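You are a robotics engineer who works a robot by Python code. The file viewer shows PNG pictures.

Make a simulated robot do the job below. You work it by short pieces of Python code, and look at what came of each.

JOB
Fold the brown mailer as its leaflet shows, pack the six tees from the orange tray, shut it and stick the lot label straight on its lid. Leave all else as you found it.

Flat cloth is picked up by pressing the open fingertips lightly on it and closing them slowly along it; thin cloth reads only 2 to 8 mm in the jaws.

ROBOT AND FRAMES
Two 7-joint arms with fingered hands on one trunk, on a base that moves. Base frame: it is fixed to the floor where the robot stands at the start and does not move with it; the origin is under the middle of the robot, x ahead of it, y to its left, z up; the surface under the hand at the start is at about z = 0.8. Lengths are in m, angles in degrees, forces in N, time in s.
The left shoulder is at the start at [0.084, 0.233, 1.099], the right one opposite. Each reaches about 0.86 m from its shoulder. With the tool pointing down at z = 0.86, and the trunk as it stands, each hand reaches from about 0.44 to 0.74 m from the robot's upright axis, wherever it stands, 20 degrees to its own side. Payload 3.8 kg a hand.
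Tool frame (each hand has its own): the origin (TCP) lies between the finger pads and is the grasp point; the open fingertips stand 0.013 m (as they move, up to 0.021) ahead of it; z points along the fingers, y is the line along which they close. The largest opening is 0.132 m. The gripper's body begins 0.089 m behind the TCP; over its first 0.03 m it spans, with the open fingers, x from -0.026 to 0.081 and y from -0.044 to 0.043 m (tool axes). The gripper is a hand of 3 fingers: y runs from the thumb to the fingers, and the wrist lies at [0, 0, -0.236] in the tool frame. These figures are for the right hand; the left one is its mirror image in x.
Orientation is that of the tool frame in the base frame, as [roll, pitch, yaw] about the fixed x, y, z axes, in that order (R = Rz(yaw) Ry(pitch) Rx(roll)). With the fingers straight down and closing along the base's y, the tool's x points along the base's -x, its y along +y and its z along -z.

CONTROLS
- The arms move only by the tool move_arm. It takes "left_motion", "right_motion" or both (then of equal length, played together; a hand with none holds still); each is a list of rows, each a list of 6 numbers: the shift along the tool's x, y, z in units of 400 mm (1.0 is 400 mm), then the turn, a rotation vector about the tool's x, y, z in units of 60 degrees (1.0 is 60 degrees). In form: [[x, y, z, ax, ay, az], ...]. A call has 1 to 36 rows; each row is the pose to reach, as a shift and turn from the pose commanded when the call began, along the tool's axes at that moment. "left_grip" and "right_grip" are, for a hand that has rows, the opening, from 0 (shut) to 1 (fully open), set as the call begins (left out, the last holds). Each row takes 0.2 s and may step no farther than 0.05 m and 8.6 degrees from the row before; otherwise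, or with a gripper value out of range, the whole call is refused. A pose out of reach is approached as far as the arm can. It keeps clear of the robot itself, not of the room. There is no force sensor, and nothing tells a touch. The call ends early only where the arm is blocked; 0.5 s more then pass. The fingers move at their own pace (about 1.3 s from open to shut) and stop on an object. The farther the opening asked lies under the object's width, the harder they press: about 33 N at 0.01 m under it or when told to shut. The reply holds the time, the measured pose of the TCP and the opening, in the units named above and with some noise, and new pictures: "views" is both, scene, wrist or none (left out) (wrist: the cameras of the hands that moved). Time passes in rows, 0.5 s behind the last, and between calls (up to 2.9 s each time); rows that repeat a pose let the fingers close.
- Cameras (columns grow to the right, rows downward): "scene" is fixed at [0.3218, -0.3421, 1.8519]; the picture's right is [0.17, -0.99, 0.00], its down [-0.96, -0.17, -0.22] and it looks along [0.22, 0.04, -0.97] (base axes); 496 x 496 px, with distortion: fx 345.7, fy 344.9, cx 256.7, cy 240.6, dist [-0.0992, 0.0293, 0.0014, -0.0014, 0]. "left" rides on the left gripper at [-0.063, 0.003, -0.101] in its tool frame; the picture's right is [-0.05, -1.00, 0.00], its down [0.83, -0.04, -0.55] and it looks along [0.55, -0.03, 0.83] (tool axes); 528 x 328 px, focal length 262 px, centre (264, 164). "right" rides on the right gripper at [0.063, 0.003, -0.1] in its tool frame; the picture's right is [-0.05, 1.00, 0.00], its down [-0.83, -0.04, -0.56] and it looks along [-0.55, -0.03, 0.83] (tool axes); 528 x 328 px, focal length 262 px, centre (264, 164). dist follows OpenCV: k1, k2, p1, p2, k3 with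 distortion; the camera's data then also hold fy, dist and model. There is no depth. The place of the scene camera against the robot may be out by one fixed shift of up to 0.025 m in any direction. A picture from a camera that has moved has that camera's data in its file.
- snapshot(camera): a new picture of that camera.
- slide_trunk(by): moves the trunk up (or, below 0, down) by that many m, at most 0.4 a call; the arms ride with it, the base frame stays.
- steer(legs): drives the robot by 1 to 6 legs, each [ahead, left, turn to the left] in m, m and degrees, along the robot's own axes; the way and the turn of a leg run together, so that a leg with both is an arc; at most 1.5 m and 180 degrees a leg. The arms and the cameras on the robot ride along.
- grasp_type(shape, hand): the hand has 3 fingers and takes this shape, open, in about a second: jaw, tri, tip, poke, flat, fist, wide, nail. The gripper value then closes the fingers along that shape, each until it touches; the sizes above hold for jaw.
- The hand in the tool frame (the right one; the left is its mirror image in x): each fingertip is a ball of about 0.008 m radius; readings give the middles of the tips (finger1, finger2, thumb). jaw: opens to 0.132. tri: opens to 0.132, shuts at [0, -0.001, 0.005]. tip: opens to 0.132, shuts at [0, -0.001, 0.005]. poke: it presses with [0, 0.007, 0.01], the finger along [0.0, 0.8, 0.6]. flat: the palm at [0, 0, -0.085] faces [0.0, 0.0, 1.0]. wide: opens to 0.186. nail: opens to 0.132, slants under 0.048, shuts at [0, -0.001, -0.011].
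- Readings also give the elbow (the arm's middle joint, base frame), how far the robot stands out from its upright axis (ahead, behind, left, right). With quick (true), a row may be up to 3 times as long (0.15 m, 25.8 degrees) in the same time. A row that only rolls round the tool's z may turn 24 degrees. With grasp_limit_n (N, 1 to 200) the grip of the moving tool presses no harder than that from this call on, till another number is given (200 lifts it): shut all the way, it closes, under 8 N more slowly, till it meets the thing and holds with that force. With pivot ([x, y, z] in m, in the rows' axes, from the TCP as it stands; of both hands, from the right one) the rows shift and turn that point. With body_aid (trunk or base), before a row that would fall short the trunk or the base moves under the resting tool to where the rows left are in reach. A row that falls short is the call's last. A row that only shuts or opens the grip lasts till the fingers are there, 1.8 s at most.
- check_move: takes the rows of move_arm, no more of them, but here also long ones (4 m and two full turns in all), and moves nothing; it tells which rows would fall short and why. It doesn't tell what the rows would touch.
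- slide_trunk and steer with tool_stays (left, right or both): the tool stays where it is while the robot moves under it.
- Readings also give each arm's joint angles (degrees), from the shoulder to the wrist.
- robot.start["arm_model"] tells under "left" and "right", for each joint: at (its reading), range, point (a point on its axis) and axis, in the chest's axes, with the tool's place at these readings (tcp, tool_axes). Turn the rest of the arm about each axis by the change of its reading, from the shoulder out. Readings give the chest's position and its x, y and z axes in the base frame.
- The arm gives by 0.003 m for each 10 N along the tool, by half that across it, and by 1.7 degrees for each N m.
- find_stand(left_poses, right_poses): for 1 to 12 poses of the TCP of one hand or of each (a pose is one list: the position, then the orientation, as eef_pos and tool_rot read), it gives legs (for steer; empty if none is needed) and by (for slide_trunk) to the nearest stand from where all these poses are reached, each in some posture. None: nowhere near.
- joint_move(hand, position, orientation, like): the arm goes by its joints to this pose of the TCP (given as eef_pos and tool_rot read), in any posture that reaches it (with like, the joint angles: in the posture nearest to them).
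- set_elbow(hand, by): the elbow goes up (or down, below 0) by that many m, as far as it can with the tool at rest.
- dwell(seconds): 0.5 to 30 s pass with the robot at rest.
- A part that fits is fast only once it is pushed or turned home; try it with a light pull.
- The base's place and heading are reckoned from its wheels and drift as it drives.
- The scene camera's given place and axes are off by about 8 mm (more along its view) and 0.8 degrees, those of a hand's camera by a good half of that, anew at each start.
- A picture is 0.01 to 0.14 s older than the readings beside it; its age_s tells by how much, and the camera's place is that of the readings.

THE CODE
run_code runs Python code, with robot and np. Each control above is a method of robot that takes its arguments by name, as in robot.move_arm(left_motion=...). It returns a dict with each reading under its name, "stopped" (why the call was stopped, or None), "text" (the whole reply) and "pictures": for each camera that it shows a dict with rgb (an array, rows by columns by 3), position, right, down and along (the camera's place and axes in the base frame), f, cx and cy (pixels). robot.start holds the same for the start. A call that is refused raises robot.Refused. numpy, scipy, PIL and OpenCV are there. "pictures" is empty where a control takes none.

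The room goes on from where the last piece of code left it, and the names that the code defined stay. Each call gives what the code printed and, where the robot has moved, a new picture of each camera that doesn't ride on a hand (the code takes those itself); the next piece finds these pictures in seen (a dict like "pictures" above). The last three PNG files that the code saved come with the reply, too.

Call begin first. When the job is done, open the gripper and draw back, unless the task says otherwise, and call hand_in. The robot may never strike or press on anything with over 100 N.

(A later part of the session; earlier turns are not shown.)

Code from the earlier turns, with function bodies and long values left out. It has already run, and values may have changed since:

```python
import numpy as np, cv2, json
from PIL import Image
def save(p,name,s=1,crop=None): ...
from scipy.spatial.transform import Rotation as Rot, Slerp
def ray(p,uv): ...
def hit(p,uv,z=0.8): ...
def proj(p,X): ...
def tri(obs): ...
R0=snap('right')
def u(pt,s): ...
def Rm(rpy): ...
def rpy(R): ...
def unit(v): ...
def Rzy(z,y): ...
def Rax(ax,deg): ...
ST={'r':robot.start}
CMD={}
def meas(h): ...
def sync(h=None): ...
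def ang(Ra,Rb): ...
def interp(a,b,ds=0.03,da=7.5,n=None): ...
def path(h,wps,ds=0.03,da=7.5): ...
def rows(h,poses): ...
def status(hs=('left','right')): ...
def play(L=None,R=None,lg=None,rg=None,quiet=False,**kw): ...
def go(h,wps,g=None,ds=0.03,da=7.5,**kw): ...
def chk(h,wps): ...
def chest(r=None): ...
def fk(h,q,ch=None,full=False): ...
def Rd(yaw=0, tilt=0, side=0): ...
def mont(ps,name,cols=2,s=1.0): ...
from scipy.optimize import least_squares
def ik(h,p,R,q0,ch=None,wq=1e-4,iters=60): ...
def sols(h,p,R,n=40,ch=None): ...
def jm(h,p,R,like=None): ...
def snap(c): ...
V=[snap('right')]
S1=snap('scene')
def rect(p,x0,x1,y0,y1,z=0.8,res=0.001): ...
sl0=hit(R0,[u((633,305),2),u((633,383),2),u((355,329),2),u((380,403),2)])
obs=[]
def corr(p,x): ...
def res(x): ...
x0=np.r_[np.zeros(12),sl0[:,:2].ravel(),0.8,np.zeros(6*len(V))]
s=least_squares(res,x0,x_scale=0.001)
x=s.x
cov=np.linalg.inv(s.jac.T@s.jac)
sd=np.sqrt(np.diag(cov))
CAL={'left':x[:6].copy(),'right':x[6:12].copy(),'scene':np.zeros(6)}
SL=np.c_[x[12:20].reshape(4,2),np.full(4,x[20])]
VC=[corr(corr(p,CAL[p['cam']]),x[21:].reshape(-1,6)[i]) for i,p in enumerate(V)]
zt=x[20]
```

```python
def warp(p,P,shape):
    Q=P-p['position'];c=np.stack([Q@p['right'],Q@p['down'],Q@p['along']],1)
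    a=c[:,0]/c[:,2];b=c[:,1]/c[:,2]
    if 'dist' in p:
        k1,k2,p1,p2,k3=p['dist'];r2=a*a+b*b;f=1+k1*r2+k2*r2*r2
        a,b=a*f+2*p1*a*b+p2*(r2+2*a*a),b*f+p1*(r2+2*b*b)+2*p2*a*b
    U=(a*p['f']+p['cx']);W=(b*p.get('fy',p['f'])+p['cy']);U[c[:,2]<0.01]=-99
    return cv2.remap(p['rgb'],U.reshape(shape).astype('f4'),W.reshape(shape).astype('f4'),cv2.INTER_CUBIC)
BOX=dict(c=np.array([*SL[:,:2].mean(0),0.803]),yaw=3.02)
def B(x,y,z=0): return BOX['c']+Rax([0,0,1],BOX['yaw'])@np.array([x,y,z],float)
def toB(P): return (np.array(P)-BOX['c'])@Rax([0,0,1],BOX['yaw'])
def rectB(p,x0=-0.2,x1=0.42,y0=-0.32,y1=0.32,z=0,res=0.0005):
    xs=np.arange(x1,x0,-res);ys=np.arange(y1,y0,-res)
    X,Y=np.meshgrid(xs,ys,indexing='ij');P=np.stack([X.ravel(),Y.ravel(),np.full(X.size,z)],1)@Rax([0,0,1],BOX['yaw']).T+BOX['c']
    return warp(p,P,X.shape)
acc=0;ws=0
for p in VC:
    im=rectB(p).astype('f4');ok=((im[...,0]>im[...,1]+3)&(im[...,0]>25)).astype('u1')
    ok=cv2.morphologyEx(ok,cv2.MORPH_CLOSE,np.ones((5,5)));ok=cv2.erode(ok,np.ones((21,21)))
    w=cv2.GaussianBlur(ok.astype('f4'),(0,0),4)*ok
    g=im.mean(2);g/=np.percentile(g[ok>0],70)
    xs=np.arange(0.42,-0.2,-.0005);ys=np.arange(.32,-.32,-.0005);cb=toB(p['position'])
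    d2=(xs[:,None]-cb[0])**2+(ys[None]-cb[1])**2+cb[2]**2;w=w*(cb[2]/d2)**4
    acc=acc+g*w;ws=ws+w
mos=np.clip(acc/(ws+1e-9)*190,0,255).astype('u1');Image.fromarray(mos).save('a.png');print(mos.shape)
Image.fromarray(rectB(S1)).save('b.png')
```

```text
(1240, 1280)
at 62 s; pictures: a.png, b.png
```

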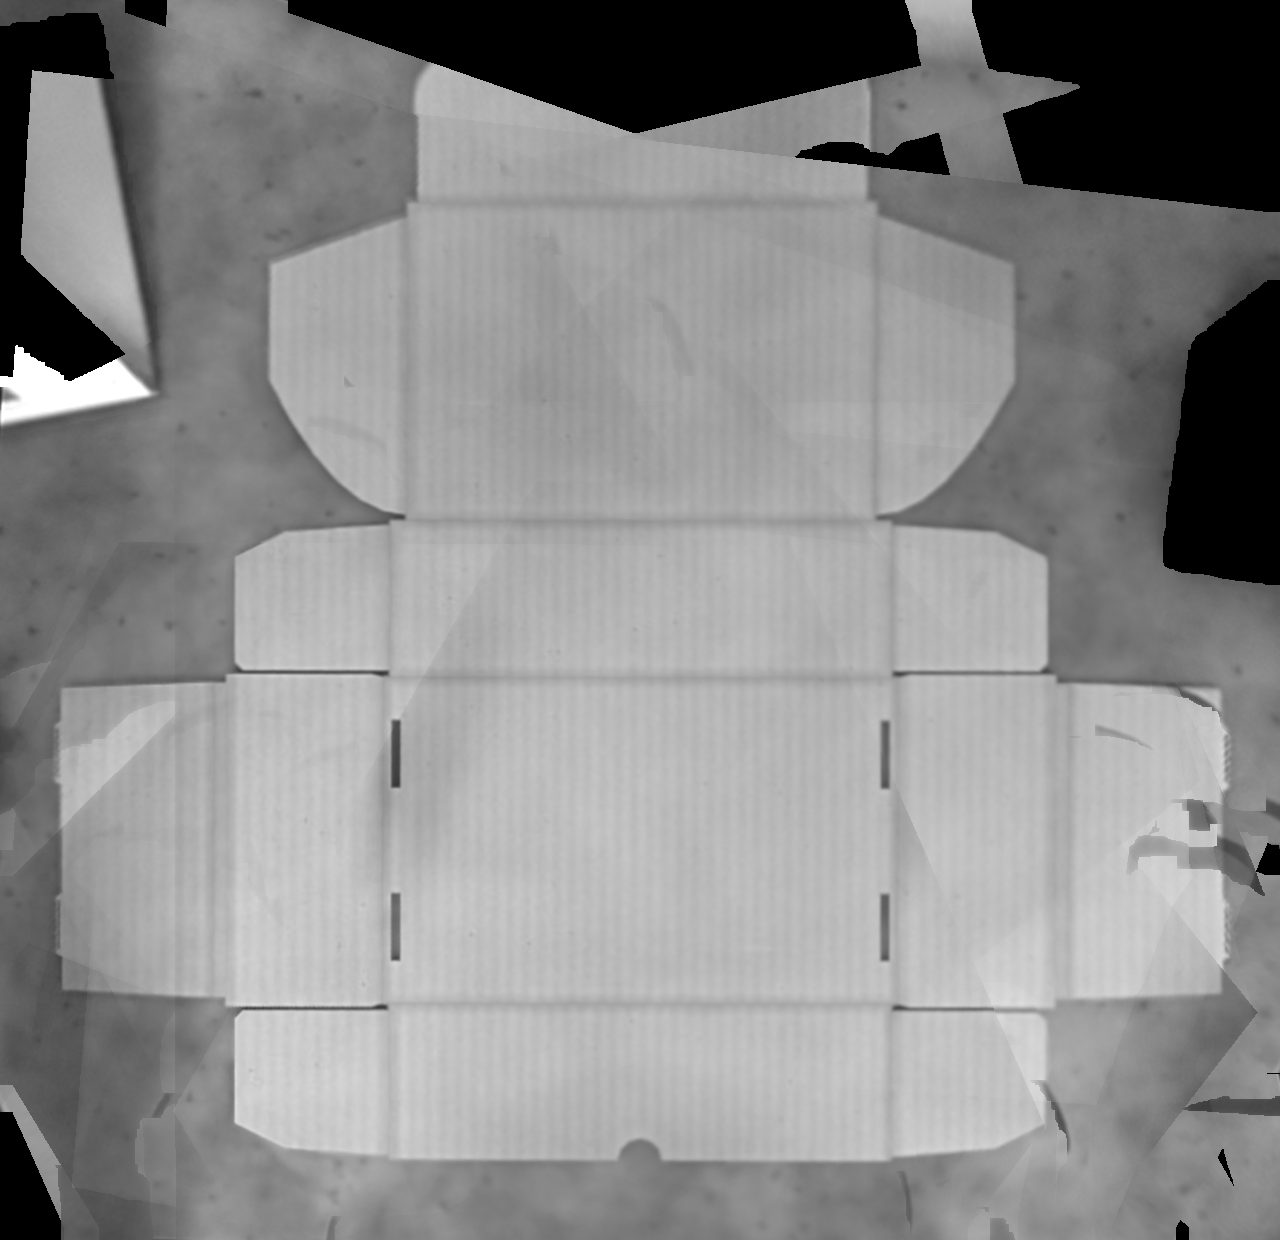

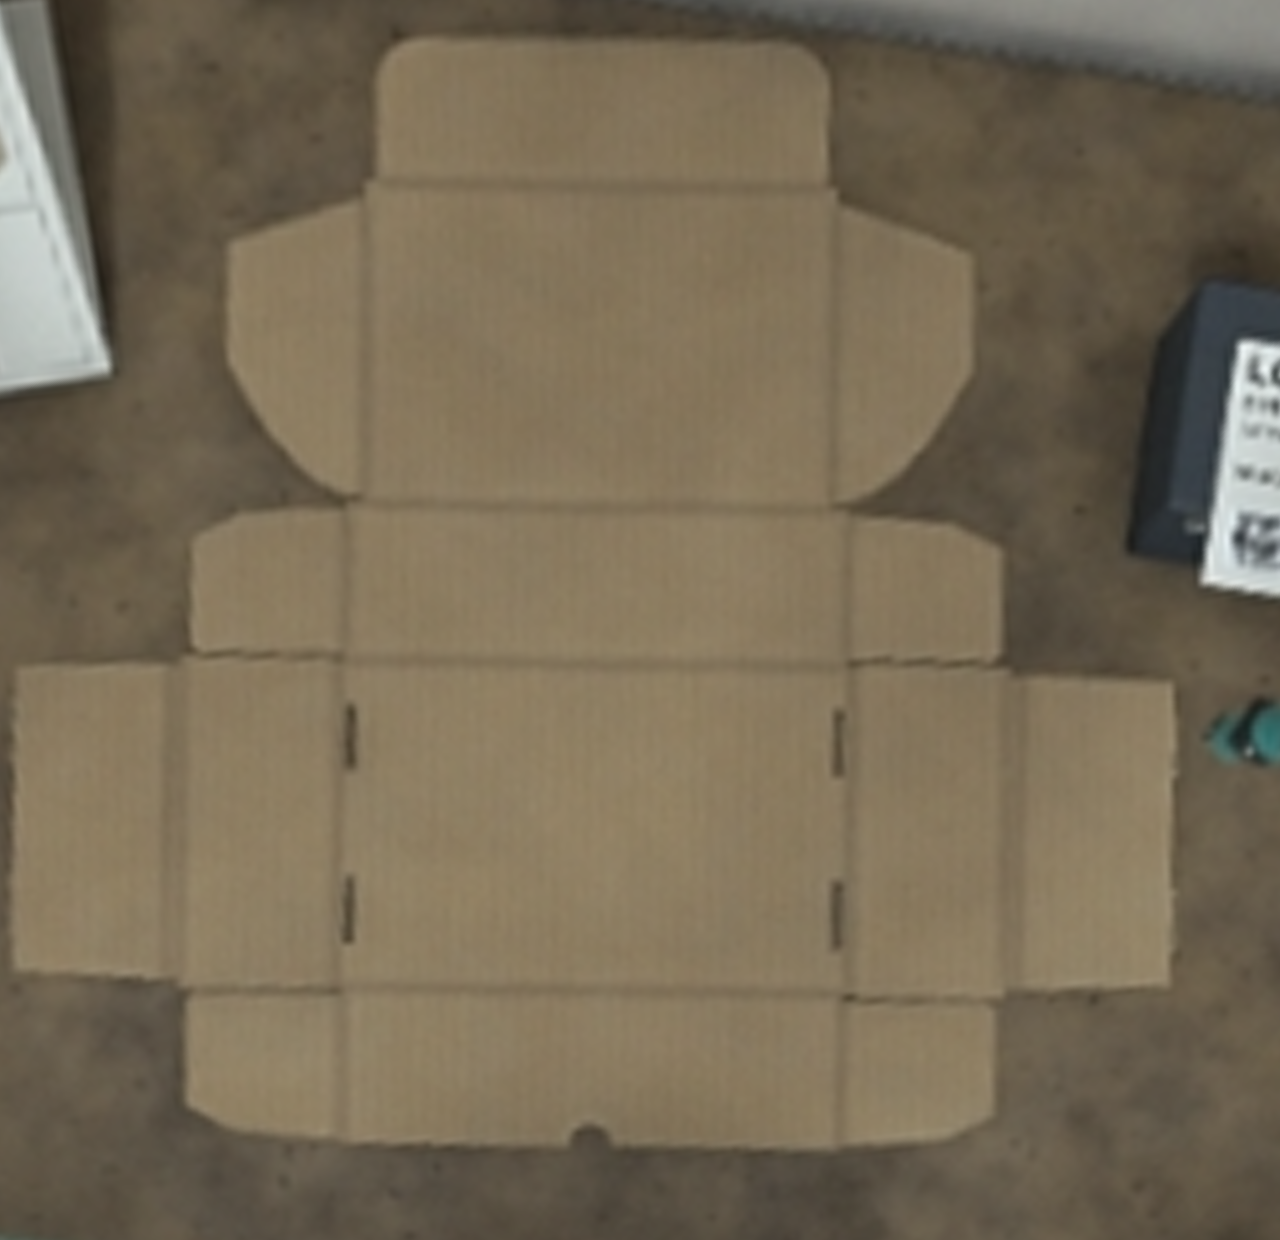

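```python
def pxB(c,r): return B(0.42-r*0.0005,0.32-c*0.0005)
pairs=[((396,753),(350,738)),((396,927),(348,909)),((885,754),(839,743)),((885,927),(837,915)),((62,688),(16,667)),((62,989),(14,969)),((1221,688),(1173,682)),((1220,993),(1170,986)),((270,264),(229,243)),((1015,264),(973,255)),((408,204),(367,182)),((877,204),(836,189)),((640,1139),(591,1124)),((235,1123),(186,1104)),((1046,1124),(994,1115)),((235,557),(192,539)),((1047,557),(1002,549))]
PW=np.array([pxB(*a) for a,b in pairs]);UV=proj(S1,[pxB(*b) for a,b in pairs])
def rs(x):
    return np.r_[((proj(corr(S1,x),PW)-UV)/0.4).ravel(),x[:3]/0.017,x[3:]/0.012]
s=least_squares(rs,np.zeros(6),x_scale=0.001);CAL['scene']=s.x;print(s.x,np.std(s.fun[:-6]),corr(S1,s.x)['position'])
def cs(c): return corr(snap(c),CAL[c])
# ---- mailer model
def model(a):
    g=lambda k:a.get(k,0.0);out={}
    def ch(T,org,ax,deg):
        R,t=T;return (R@Rax(ax,deg),R@np.array(org,float)+t)
    def put(n,T,pts): out[n]=np.array([[x,y,0] for x,y in pts])@T[0].T+T[1];out['_'+n]=T
    T0=(np.eye(3),np.zeros(3));put('base',T0,[(-.0815,-.128),(-.0815,.128),(.0815,.128),(.0815,-.128)])
    for n,sx in (('F',-1),('K',1)):
        T=ch(T0,[sx*.0815,0,0],[0,-sx,0],g(n));put(n,T,[(0,-.125),(0,.125),(sx*.0785,.125),(sx*.0785,-.125)])
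        for m,sy in (('l',1),('r',-1)):
            E=ch(T,[0,sy*.125,0],[sy,0,0],g(n+m));put(n+m,E,[(sx*.0035,0),(sx*.0035,sy*.0775),(sx*.060,sy*.0775),(sx*.072,sy*.053),(sx*.0765,0)])
        if n=='K':
            D=ch(T,[.0785,0,0],[0,-1,0],g('D'));put('D',D,[(0,-.117),(0,.117),(.158,.117),(.158,-.117)])
            U=ch(D,[.158,0,0],[0,-1,0],g('T'));put('T',U,[(0,-.112),(0,.112),(.055,.113),(.068,.107),(.074,.094),(.074,-.094),(.068,-.107),(.055,-.113)])
            for m,sy in (('l',1),('r',-1)):
                E=ch(D,[0,sy*.117,0],[sy,0,0],g('D'+m));put('D'+m,E,[(.003,0),(.006,sy*.015),(.016,sy*.03),(.036,sy*.047),(.070,sy*.069),(.128,sy*.069),(.151,0)])
    for m,sy in (('l',1),('r',-1)):
        T=ch(T0,[0,sy*.128,0],[sy,0,0],g('S'+m));put('S'+m,T,[(-.083,0),(-.083,sy*.0785),(.083,sy*.0785),(.083,0)])
        M=ch(T,[0,sy*.0785,0],[sy,0,0],g('I'+m)/2)
        I=ch(M,[0,sy*.006,0],[sy,0,0],g('I'+m)/2);put('I'+m,I,[(-.079,0),(-.076,sy*.0765),(.076,sy*.0765),(.079,0)])
    return out
ANG={}
def W(Pb): return np.array(Pb)@Rax([0,0,1],BOX['yaw']).T+BOX['c']
def over(p,a=None,s=2,crop=None,pts=None,only=None):
    im=p['rgb'];o=np.zeros(2)
    if crop: im=im[crop[1]:crop[3],crop[0]:crop[2]];o=np.array(crop[:2])
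    im=cv2.resize(im,None,fx=s,fy=s,interpolation=cv2.INTER_CUBIC)
    T=lambda X:(proj(p,X)-o+0.5)*s-0.5
    if a is not None:
      for n,P in model(a).items():
        if n[0]=='_' or (only and n not in only):continue
        P=W(P);Q=np.concatenate([np.linspace(P[i],P[(i+1)%len(P)],12) for i in range(len(P))])
        ok=(Q-p['position'])@p['along']>0.02;uv=T(Q)
        for i in range(len(Q)-1):
            if ok[i] and ok[i+1] and abs(uv[i:i+2]).max()<5000: cv2.line(im,tuple((uv[i]*8).astype(int)),tuple((uv[i+1]*8).astype(int)),(0,0,255),1,cv2.LINE_AA,3)
    if pts is not None:
        for uv in T(pts): cv2.circle(im,tuple(uv.astype(int)),3,(255,0,0),-1)
    return im
def put(im,n): Image.fromarray(im).save(n)
put(over(corr(S1,CAL['scene']),ANG,4,(150,110,420,350)),'b.png')
def shape(h,s):
    r=robot.grasp_type(shape=s,hand=h);ST['r']=r;print(h,s,r[h+'_width'],r[h+'_fingertips'])
def grip(h,g,n=1,**kw):
    ps=[CMD[h]]*n
    play(L=ps,lg=g,quiet=True,**kw) if h=='left' else play(R=ps,rg=g,quiet=True,**kw)
    r=ST['r'];print(h,'g',g,'w',r[h+'_width'],r[h+'_fingertips'])
shape('right','nail');ims=[snap('right')]
for g in [0.6,0.4,0.3,0.15,0.0]:
    grip('right',g);ims.append(snap('right'))
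mont(ims,'a.png',2,1.2)
```

```text
[ 0.0148 -0.0011 -0.0027 -0.0103  0.0064 -0.0115] 0.38343666199335763 [ 0.3248 -0.3566  1.8548]
right nail 0.1319 [[0.0121, 0.0751, 0.0051], [-0.012, 0.0739, 0.0045], [-0.0001, -0.0745, 0.0042]]
right g 0.6 w 0.0774 [[0.0122, 0.0464, 0.0046], [-0.0125, 0.0467, 0.0045], [0.0005, -0.0484, 0.0036]]
right g 0.4 w 0.0526 [[0.0115, 0.0323, -0.0078], [-0.0131, 0.0331, -0.0079], [0.0001, -0.0356, -0.0085]]
right g 0.3 w 0.0402 [[0.0122, 0.0282, -0.0101], [-0.0117, 0.0279, -0.01], [-0.0003, -0.029, -0.0119]]
right g 0.15 w 0.0192 [[0.0122, 0.0165, -0.0119], [-0.0128, 0.0159, -0.0114], [-0.0001, -0.0187, -0.0114]]
right g 0.0 w 0.0001 [[0.0122, 0.0019, -0.0118], [-0.0123, 0.0014, -0.0116], [-0.0006, -0.0062, -0.0137]]
at 70 s; pictures: scene, b.png, a.png
```

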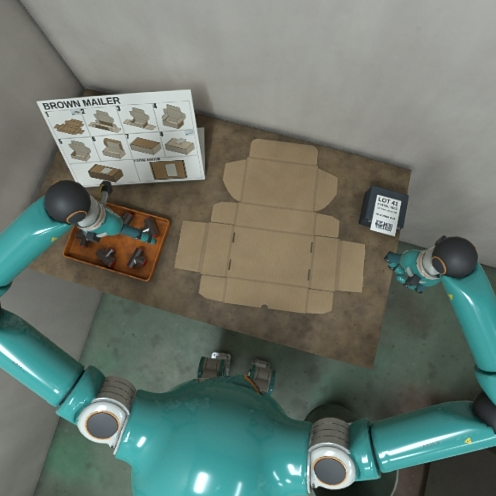

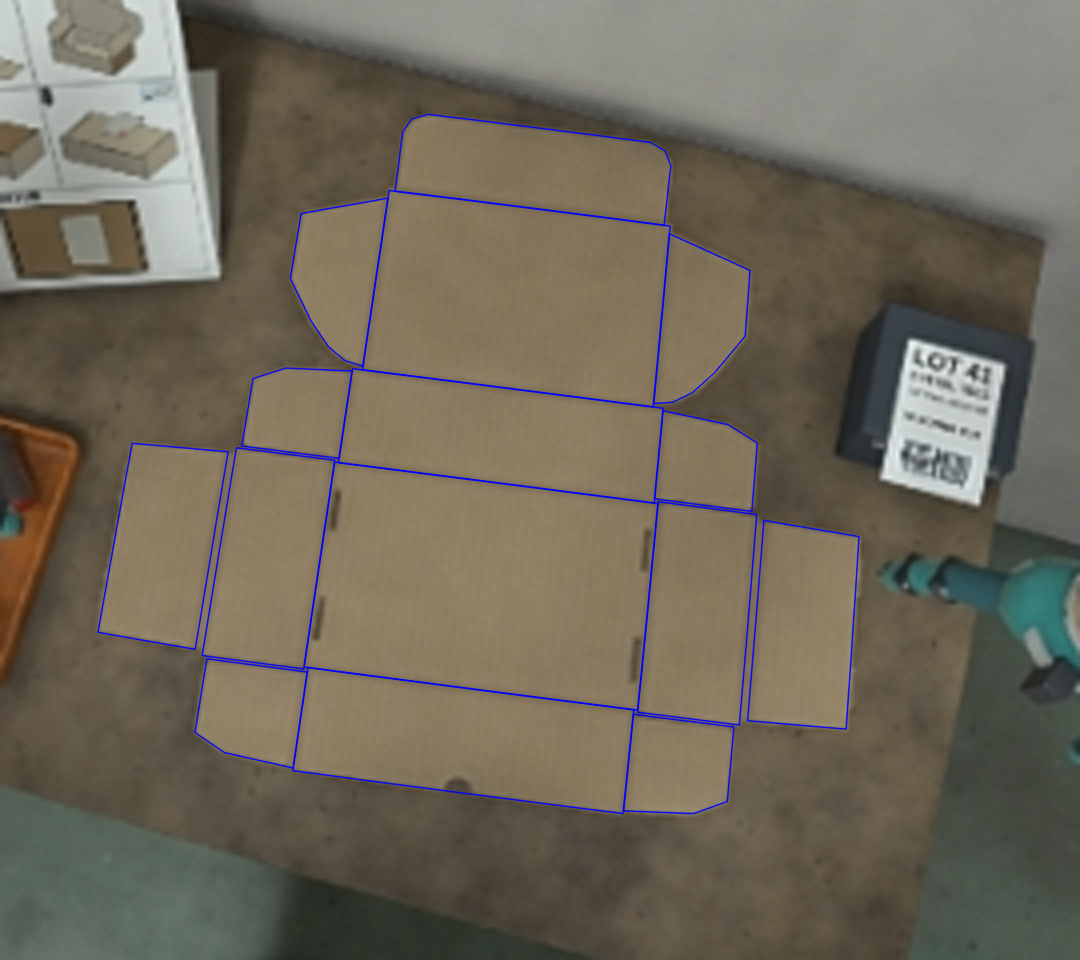

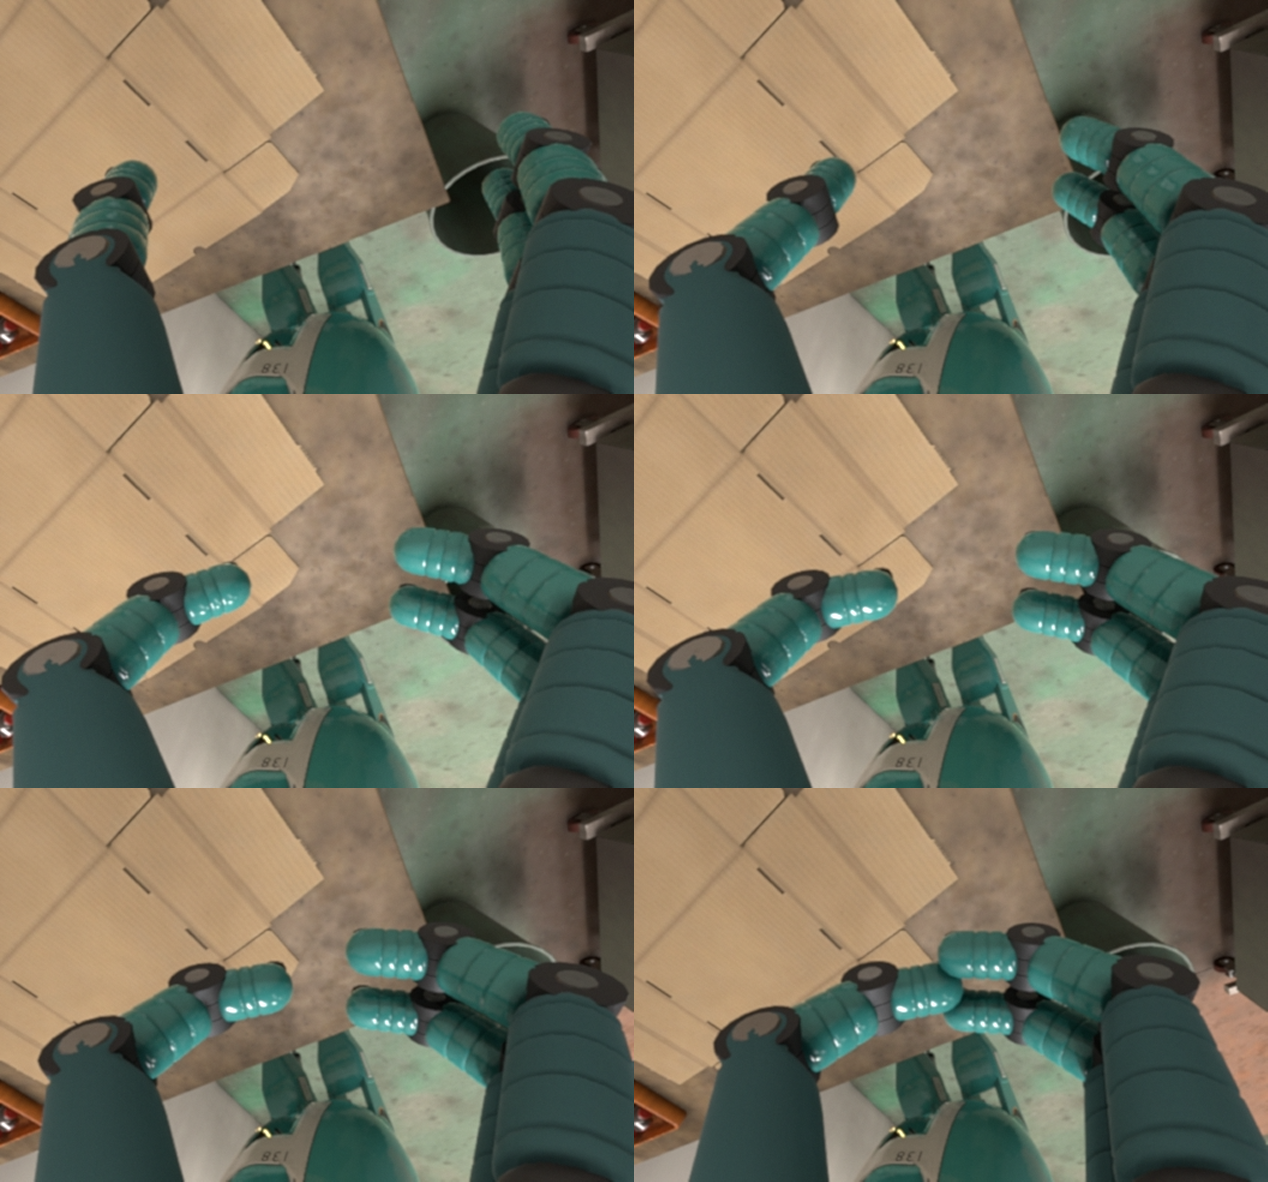

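```python
print(chk('left',[([0.52,-0.20,1.0],Rd(90,-56))]));print(chk('right',[([0.52,-0.45,1.0],Rd(90)),([0.52,-0.28,0.98],Rd(90))]))
go('left',[([0.52,-0.20,1.0],Rd(90,-56))])
grip('right',0.3)
go('right',[([0.52,-0.45,1.0],Rd(90)),([0.52,-0.27,0.98],Rd(90))])
HN=cs('left');HN['other']=meas('right')
def toolview(p,pose,x=0.0,y0=-0.1,y1=0.1,z0=-0.14,z1=0.04,res=0.0002):
    zs=np.arange(z0,z1,res);ys=np.arange(y0,y1,res);Z,Y=np.meshgrid(zs,ys,indexing='ij')
    P=np.stack([np.full(Z.size,x),Y.ravel(),Z.ravel()],1)@pose[1].T+pose[0]
    im=warp(p,P,Z.shape).copy()
    for z in np.arange(np.ceil(z0*100),z1*100+1e-6):
        for y in np.arange(np.ceil(y0*100),y1*100+1e-6):
            cv2.circle(im,(int(round((y/100-y0)/res)),int(round((z/100-z0)/res))),3 if (z==0 or y==0) else 1,(255,0,0),-1)
    return im
put(toolview(HN,HN['other']),'a.png');save(HN,'b.png',2)
```

```text
every row is in reach
left fingertips at the last pose, as now bent (base frame): [[0.446, -0.195, 0.988], [0.446, -0.209, 1.008], [0.595, -0.201, 0.999]]
every row is in reach
right fingertips at the last pose, as now bent (base frame): [[0.518, -0.292, 0.992], [0.518, -0.268, 0.992], [0.526, -0.28, 0.994]]
left pos [ 0.5215 -0.1975  1.0015] rpy [179.9, -55.9, -89.5] err mm [1.5 2.5 1.5] deg 0.4 w 0.1317 q [115.4, 84.1, -89.5, 98.8, -23.6, 53.7, 16.3] elb [0.2715, 0.1565, 1.1696]
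right g 0.3 w 0.0389 [[0.0112, 0.0272, -0.0112], [-0.0123, 0.0273, -0.0119], [0.0, -0.0299, -0.0119]]
right pos [ 0.5197 -0.2692  0.9796] rpy [-180.0, -0.2, -89.8] err mm [-0.3  0.8 -0.4] deg 0.3 w 0.0393 q [138.6, 30.1, -94.8, 71.3, -61.5, 84.1, 66.2] elb [0.3771, -0.5335, 1.2335]
at 78 s; pictures: scene, a.png, b.png
```

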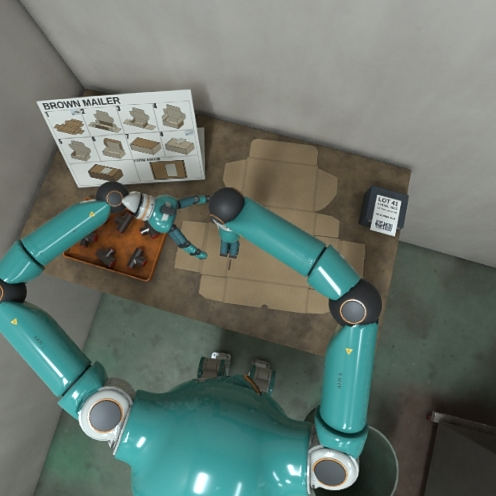

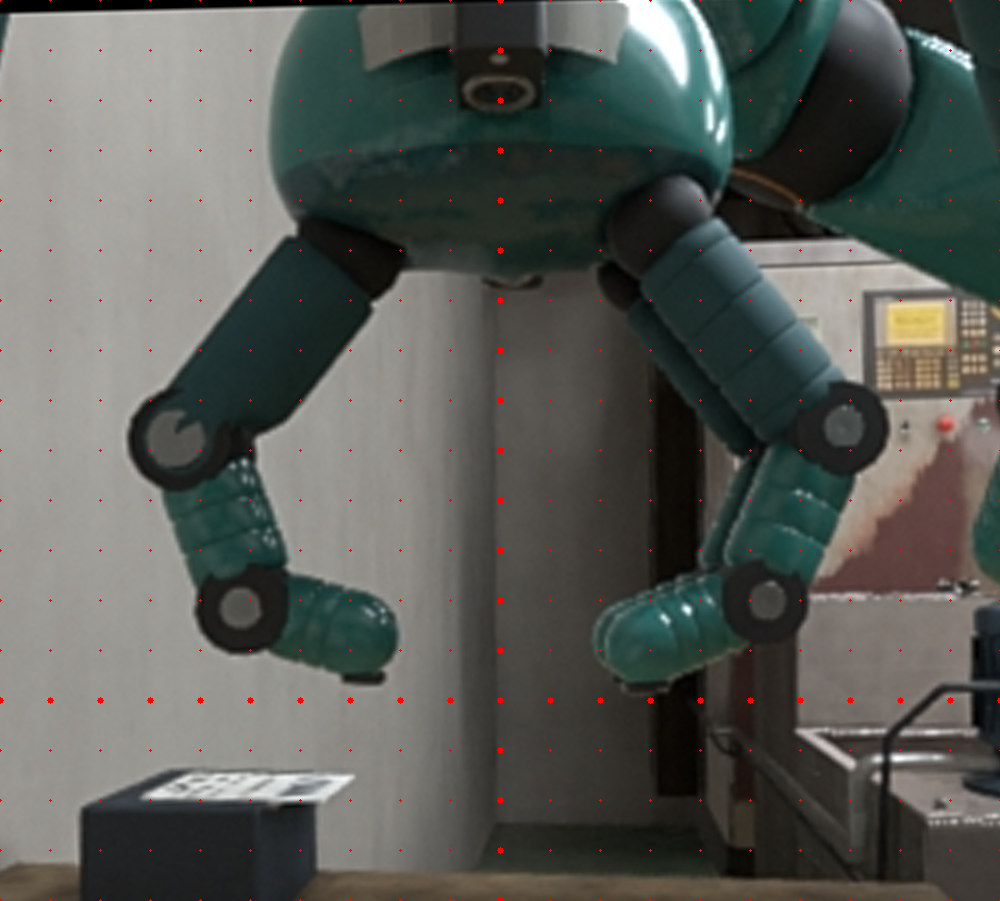

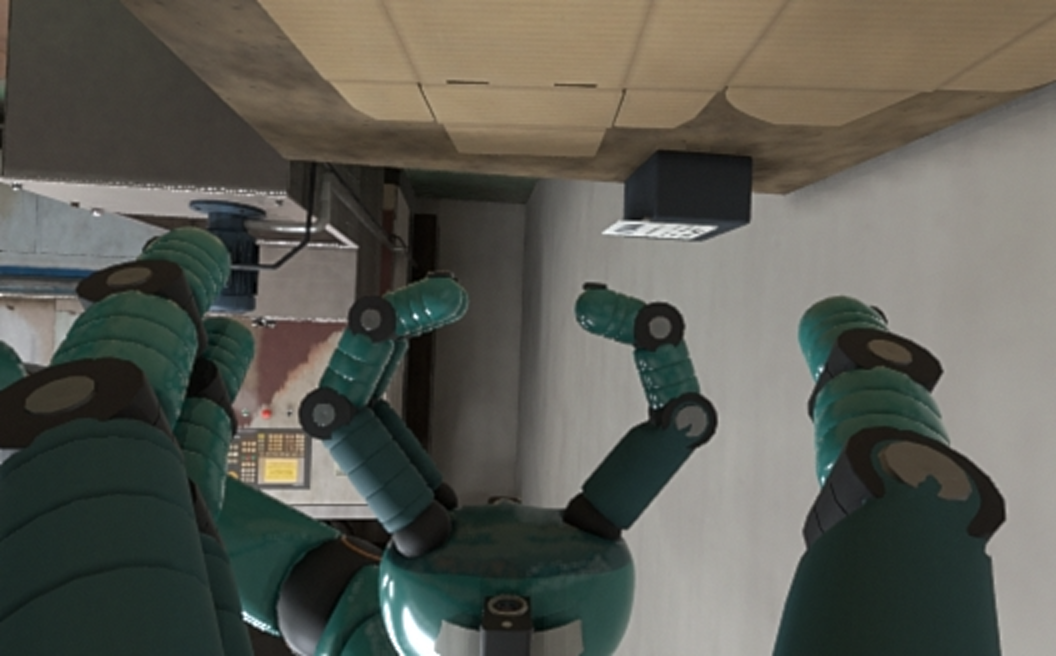

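```python
ims=[]
for sh,g in [('jaw',1),('jaw',0.4),('jaw',0),('tip',0),('poke',None),('flat',None),('fist',None),('wide',1),('nail',0.37)]:
    if sh!=ST['r']['right_shape']: shape('right',sh)
    if g is not None: grip('right',g)
    p=cs('left');im=toolview(p,meas('right'),y0=-0.11,y1=0.11,z0=-0.12,z1=0.04,res=0.0005);cv2.putText(im,f'{sh} {g}',(5,20),0,0.7,(255,255,0),2);ims.append(im)
mont(ims,'a.png',3)
```

```text
right jaw 0.1295 [[0.0125, 0.0725, 0.0058], [-0.0119, 0.0722, 0.0057], [0.0003, -0.0738, 0.0053]]
right g 1 w 0.1304 [[0.0119, 0.074, 0.0049], [-0.0125, 0.0741, 0.0049], [0.0001, -0.0745, 0.0036]]
right g 0.4 w 0.0527 [[0.0117, 0.0343, 0.0049], [-0.0119, 0.034, 0.0049], [0.0006, -0.0355, 0.0041]]
right g 0 w 0.0 [[0.0122, 0.0018, 0.0041], [-0.011, 0.0014, 0.0046], [0.0002, -0.005, 0.0034]]
right tip 0.124 [[0.0121, 0.0658, 0.0081], [-0.0119, 0.0661, 0.0081], [0.0001, -0.0697, 0.0058]]
right g 0 w 0.0002 [[0.0123, 0.0017, 0.0037], [-0.0121, 0.002, 0.0034], [-0.0002, -0.0063, 0.0033]]
right poke 0.0002 [[0.0115, 0.015, -0.0187], [-0.0114, 0.0152, -0.0184], [0.0, 0.0274, -0.0128]]
right flat 0.126 [[0.0123, 0.0102, 0.0133], [-0.0118, 0.011, 0.0144], [-0.0005, 0.0201, 0.0028]]
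right fist 0.0002 [[0.0121, -0.0354, -0.075], [-0.0121, -0.0347, -0.0748], [-0.0003, 0.0092, -0.0051]]
right wide 0.0637 [[0.0119, -0.0539, -0.056], [-0.0123, -0.0554, -0.0553], [0.0, -0.0583, 0.009]]
right g 1 w 0.066 [[0.0118, -0.0586, -0.0552], [-0.0119, -0.0603, -0.0562], [-0.0003, -0.0681, 0.006]]
right nail 0.0582 [[0.0125, -0.0589, -0.0525], [-0.0123, -0.059, -0.0519], [0.0002, -0.0578, 0.009]]
right g 0.37 w 0.0527 [[0.0119, -0.0403, -0.0534], [-0.012, -0.0401, -0.053], [0.0001, -0.0106, 0.0094]]
at 98 s; pictures: scene, a.png
```

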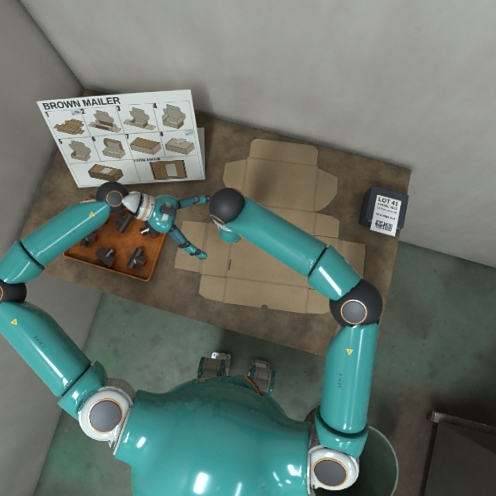

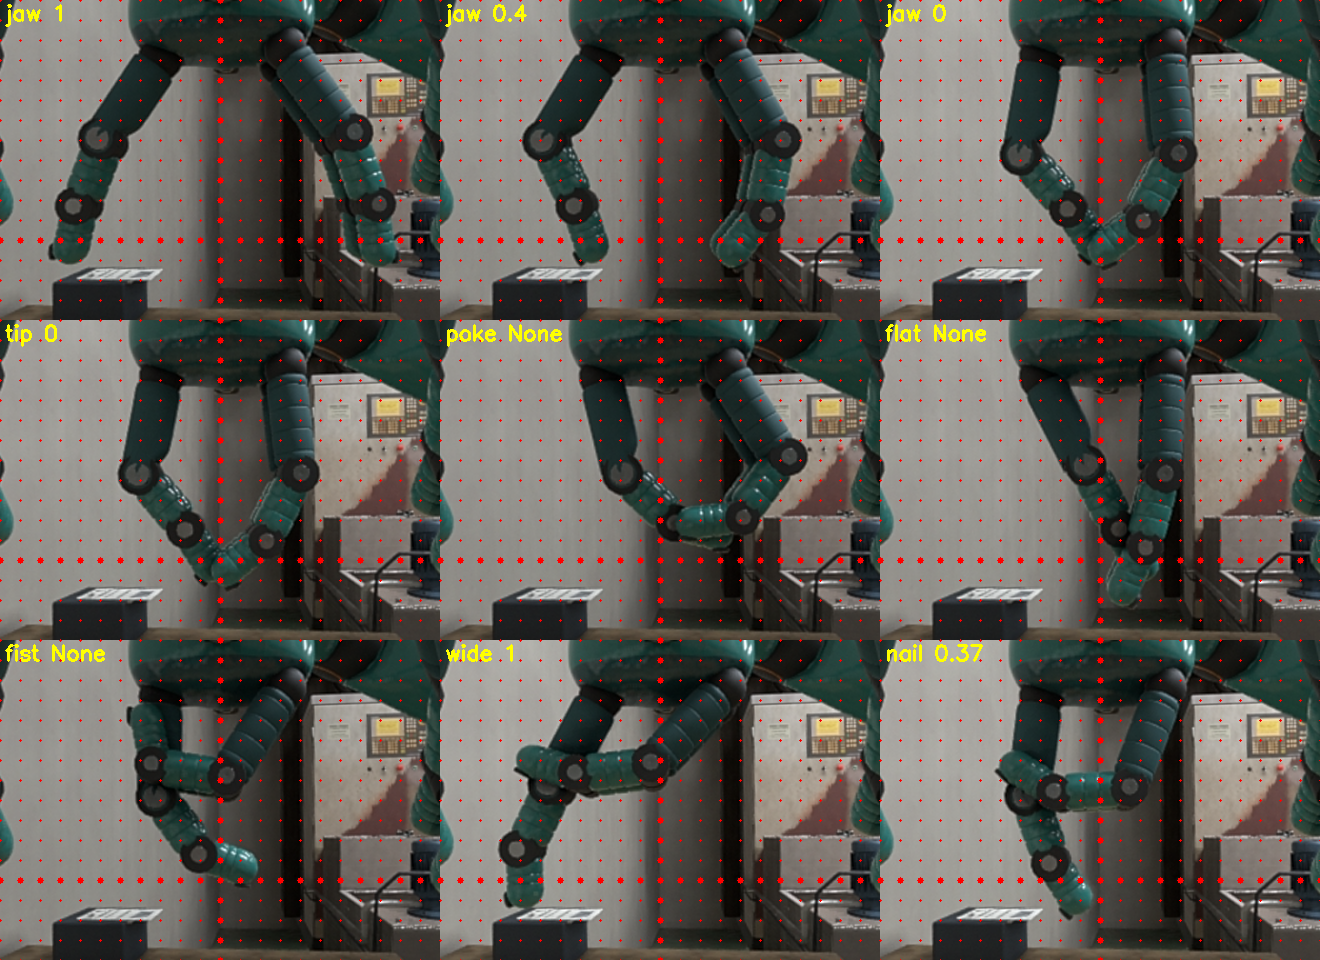

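```python
ims=[]
def hv(t):
    p=cs('left');im=toolview(p,meas('right'),y0=-0.11,y1=0.11,z0=-0.12,z1=0.04,res=0.0005);cv2.putText(im,t,(5,20),0,0.7,(255,255,0),2);ims.append(im)
def dwell(s):
    r=robot.dwell(seconds=s);ST['r']=r
shape('right','flat');hv('flat');dwell(2);print(ST['r']['right_fingertips']);hv('flat+2')
mont(ims,'a.png',3);save(snap('right'),'b.png',2)
```

```text
right flat 0.1263 [[0.012, -0.0171, 0.0034], [-0.0117, -0.0169, 0.0047], [-0.0005, 0.0187, 0.0027]]
[[0.0114, -0.0184, 0.0032], [-0.0117, -0.0169, 0.0047], [0.0003, 0.0177, 0.0044]]
at 101 s; pictures: scene, a.png, b.png
```

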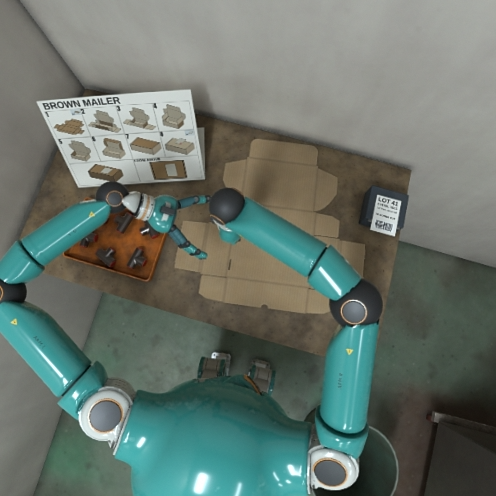

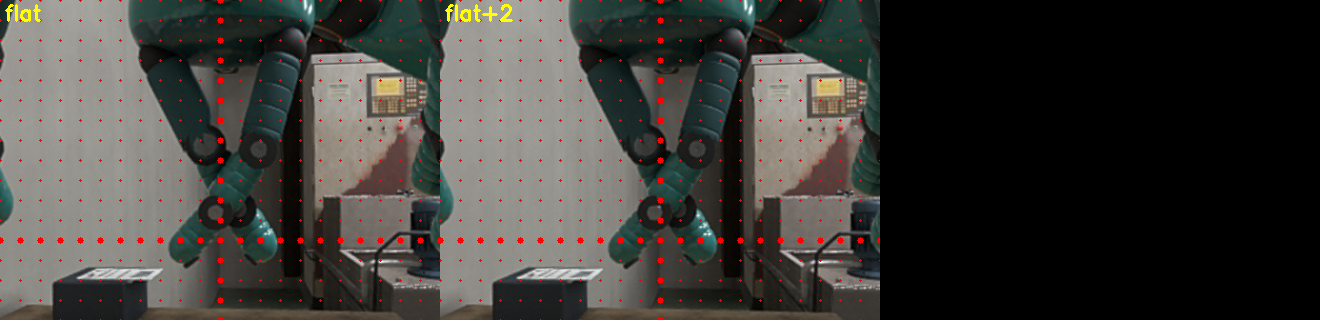

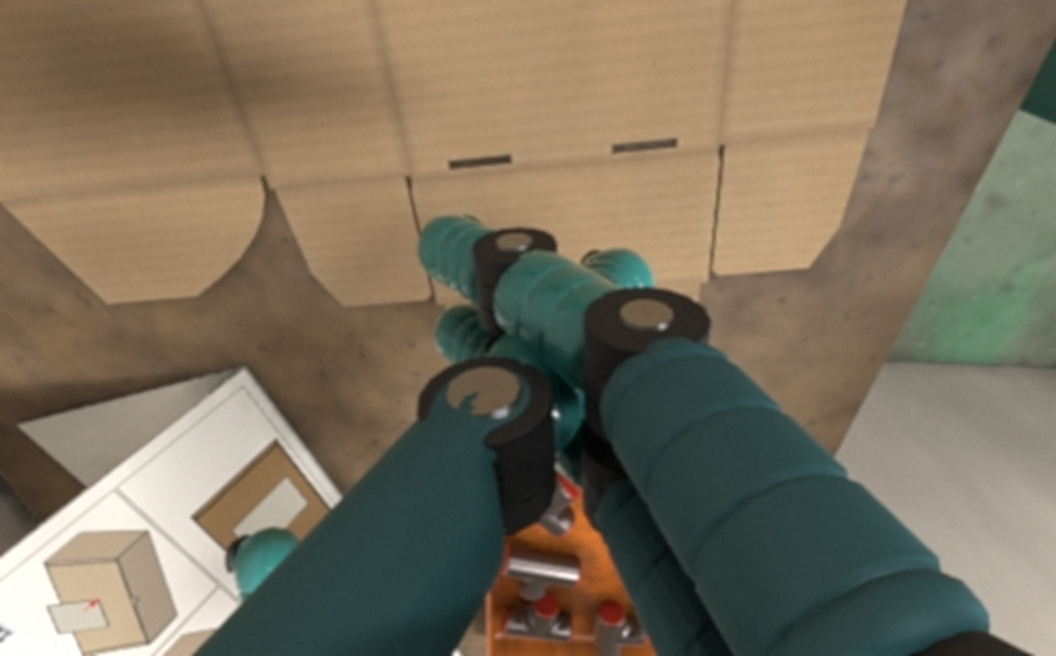

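```python
ims=[]
shape('right','wide');hv('wide');grip('right',1,3);hv('wide1')
mont(ims,'a.png',3)
```

```text
right wide 0.1379 [[0.0119, 0.079, 0.0035], [-0.0115, 0.0783, 0.0037], [0.0008, -0.0647, 0.0068]]
right g 1 w 0.1858 [[0.012, 0.1017, -0.0127], [-0.0128, 0.1021, -0.0123], [-0.0004, -0.1022, -0.015]]
at 103 s; pictures: scene, a.png
```

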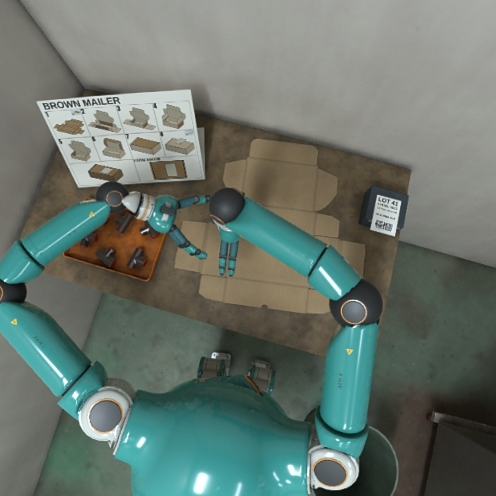

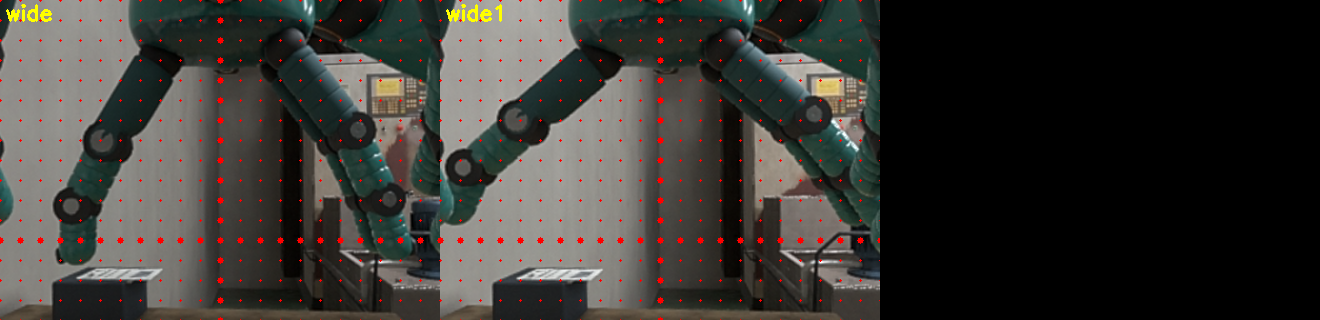

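```python
def avg(n=4):
    o={h:[] for h in ('left','right')}
    for i in range(n):
        dwell(0.5)
        for h in o:o[h].append((*meas(h),np.array(ST['r'][h+'_fingertips'])))
    return {h:(np.mean([a[0] for a in v],0),Rot.from_matrix([a[1] for a in v]).mean().as_matrix(),np.mean([a[2] for a in v],0)) for h,v in o.items()}
def resync(hs=('left','right'),n=4):
    a=avg(n)
    for h in hs: CMD[h]=a[h][:2]
def RB(yaw=0,tilt=0,side=0): return Rd(yaw+BOX['yaw'],tilt,side)
def tipsW(h):
    p,R=meas(h);return np.array(ST['r'][h+'_fingertips'])@R.T+p
shape('right','jaw');grip('right',1);shape('right','nail')
go('right',[(B(-0.12,-0.12,0.12),RB(90))],g=0.35)
go('left',[(B(0.03,0.12,0.15),RB(0)),(B(0.03,0.065,0.03),RB(0))],g=0.5)
resync()
go('left',[(B(0.03,0.065,0.02),RB(0))])
for z in np.arange(0.017,0.0075,-0.0015):
    go('left',[(B(0.03,0.065,z),None)],quiet=True);print(round(z,4),toB(meas('left')[0]),toB(tipsW('left'))[:,2],ST['r']['left_fingertips'])
```

```text
right jaw 0.1316 [[0.0117, 0.0747, 0.0052], [-0.0118, 0.0745, 0.0048], [0.0003, -0.0765, 0.0043]]
right g 1 w 0.1316 [[0.0122, 0.0734, 0.0052], [-0.0125, 0.0746, 0.0046], [0.0008, -0.0747, 0.0038]]
right nail 0.1316 [[0.0122, 0.0734, 0.0052], [-0.0125, 0.0746, 0.0046], [0.0008, -0.0747, 0.0038]]
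right pos [ 0.3999 -0.5011  0.9231] rpy [-179.8, -0.1, -86.8] err mm [ 1.4 -0.2  0.1] deg 0.3 w 0.0474 q [137.5, 76.0, -102.0, 127.5, -72.0, 74.1, 71.0] elb [0.2921, -0.7684, 1.2306]
left pos [ 0.5393 -0.308   0.8341] rpy [-179.9, 0.0, -177.1] err mm [0.7 0.3 1.1] deg 0.2 w 0.0656 q [125.3, 39.1, -99.6, 83.3, -73.5, 71.2, -20.7] elb [0.3964, -0.0579, 1.1599]
left pos [ 0.5381 -0.3072  0.8236] rpy [-179.9, 0.0, -177.1] err mm [-0.5  1.1  0.6] deg 0.2 w 0.0656 q [124.3, 38.8, -100.0, 83.6, -74.4, 70.1, -20.2] elb [0.3989, -0.0587, 1.1489]
0.017 [0.0307 0.0662 0.0163] [0.0111 0.0107 0.0121] [[-0.0119, 0.0405, 0.0051], [0.0124, 0.0414, 0.0055], [-0.0004, -0.0416, 0.0043]]
0.0155 [0.0294 0.0665 0.0154] [0.0102 0.0098 0.0112] [[-0.0119, 0.0405, 0.0051], [0.0124, 0.0414, 0.0055], [-0.0004, -0.0416, 0.0043]]
0.014 [0.0303 0.0653 0.0147] [0.0095 0.0091 0.0105] [[-0.0119, 0.0405, 0.0051], [0.0124, 0.0414, 0.0055], [-0.0004, -0.0416, 0.0043]]
0.0125 [0.0303 0.0652 0.0144] [0.0093 0.0089 0.0101] [[-0.0119, 0.0405, 0.0051], [0.0124, 0.0414, 0.0055], [-0.0004, -0.0416, 0.0043]]
0.011 [0.0303 0.0651 0.0142] [0.0093 0.0088 0.0098] [[-0.0119, 0.0405, 0.0051], [0.0124, 0.0414, 0.0055], [-0.0004, -0.0416, 0.0043]]
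0.0095 [0.0284 0.0667 0.0138] [0.0088 0.0084 0.0094] [[-0.0119, 0.0405, 0.0051], [0.0124, 0.0414, 0.0055], [-0.0004, -0.0416, 0.0043]]
0.008 [0.0284 0.067  0.0139] [0.0091 0.0087 0.0093] [[-0.0119, 0.0405, 0.0051], [0.0124, 0.0414, 0.0055], [-0.0004, -0.0416, 0.0043]]
at 117 s; pictures: scene
```

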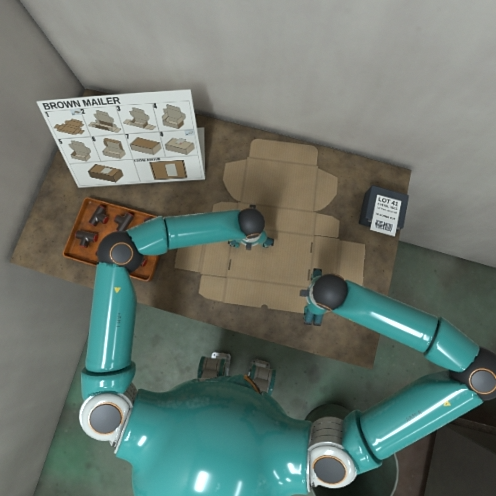

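```python
BOX['c'][2]=0.804
go('left',[(B(0.03,0.065,0.0095),None)])
Rn=RB(90,0,-2.5);print(Rn)
go('right',[(B(-0.144,-0.06,0.05),Rn),(B(-0.144,-0.06,0.008),Rn)])
print(ST['r']['right_fingertips'])
for z in np.arange(0.003,-0.0075,-0.0015):
    go('right',[(B(-0.144,-0.06,z),None)],quiet=True);print(round(z,4),toB(meas('right')[0]),toB(tipsW('right'))[:,2],ST['r']['right_fingertips'])
mont([snap('right'),snap('left')],'a.png',1,2)
```

```text
left pos [ 0.5369 -0.3063  0.8171] rpy [179.6, 0.1, -176.9] err mm [-1.7  2.   3.6] deg 0.4 w 0.0658 q [123.9, 38.2, -100.3, 83.1, -75.0, 70.1, -20.0] elb [0.3984, -0.0587, 1.1483]
[[ 0.0527 -0.9977  0.0436]
 [-0.9986 -0.0526  0.0023]
 [ 0.     -0.0436 -0.999 ]]
right pos [ 0.3719 -0.4421  0.814 ] rpy [-177.9, 0.2, -86.9] err mm [0.5 0.2 2. ] deg 0.5 w 0.0478 q [128.4, 60.0, -107.6, 132.2, -92.1, 61.7, 93.6] elb [0.3585, -0.707, 1.1893]
[[0.0118, 0.0316, -0.0108], [-0.012, 0.0315, -0.0109], [-0.0004, -0.0316, -0.012]]
0.003 [-0.1457 -0.0593  0.0043] [0.0138 0.014  0.0175] [[0.0118, 0.0316, -0.0108], [-0.012, 0.0315, -0.0109], [-0.0004, -0.0316, -0.012]]
0.0015 [-0.1445 -0.0586  0.0045] [0.014  0.0142 0.0177] [[0.0118, 0.0316, -0.0108], [-0.012, 0.0315, -0.0109], [-0.0004, -0.0316, -0.012]]
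0.0 [-0.1451 -0.0588  0.0028] [0.0123 0.0125 0.016 ] [[0.0118, 0.0316, -0.0108], [-0.012, 0.0315, -0.0109], [-0.0004, -0.0316, -0.012]]
-0.0015 [-0.1443 -0.0605  0.0011] [0.0106 0.0108 0.0143] [[0.0118, 0.0316, -0.0108], [-0.012, 0.0315, -0.0109], [-0.0004, -0.0316, -0.012]]
-0.003 [-0.1437 -0.0594 -0.001 ] [0.0085 0.0087 0.0122] [[0.0118, 0.0316, -0.0108], [-0.012, 0.0315, -0.0109], [-0.0004, -0.0316, -0.012]]
-0.0045 [-0.145  -0.0612 -0.0018] [0.0077 0.0079 0.0114] [[0.0118, 0.0316, -0.0108], [-0.012, 0.0315, -0.0109], [-0.0004, -0.0316, -0.012]]
-0.006 [-0.1462 -0.0611 -0.0051] [0.0044 0.0046 0.0081] [[0.0118, 0.0316, -0.0108], [-0.012, 0.0315, -0.0109], [-0.0004, -0.0316, -0.012]]
at 124 s; pictures: scene, a.png
```

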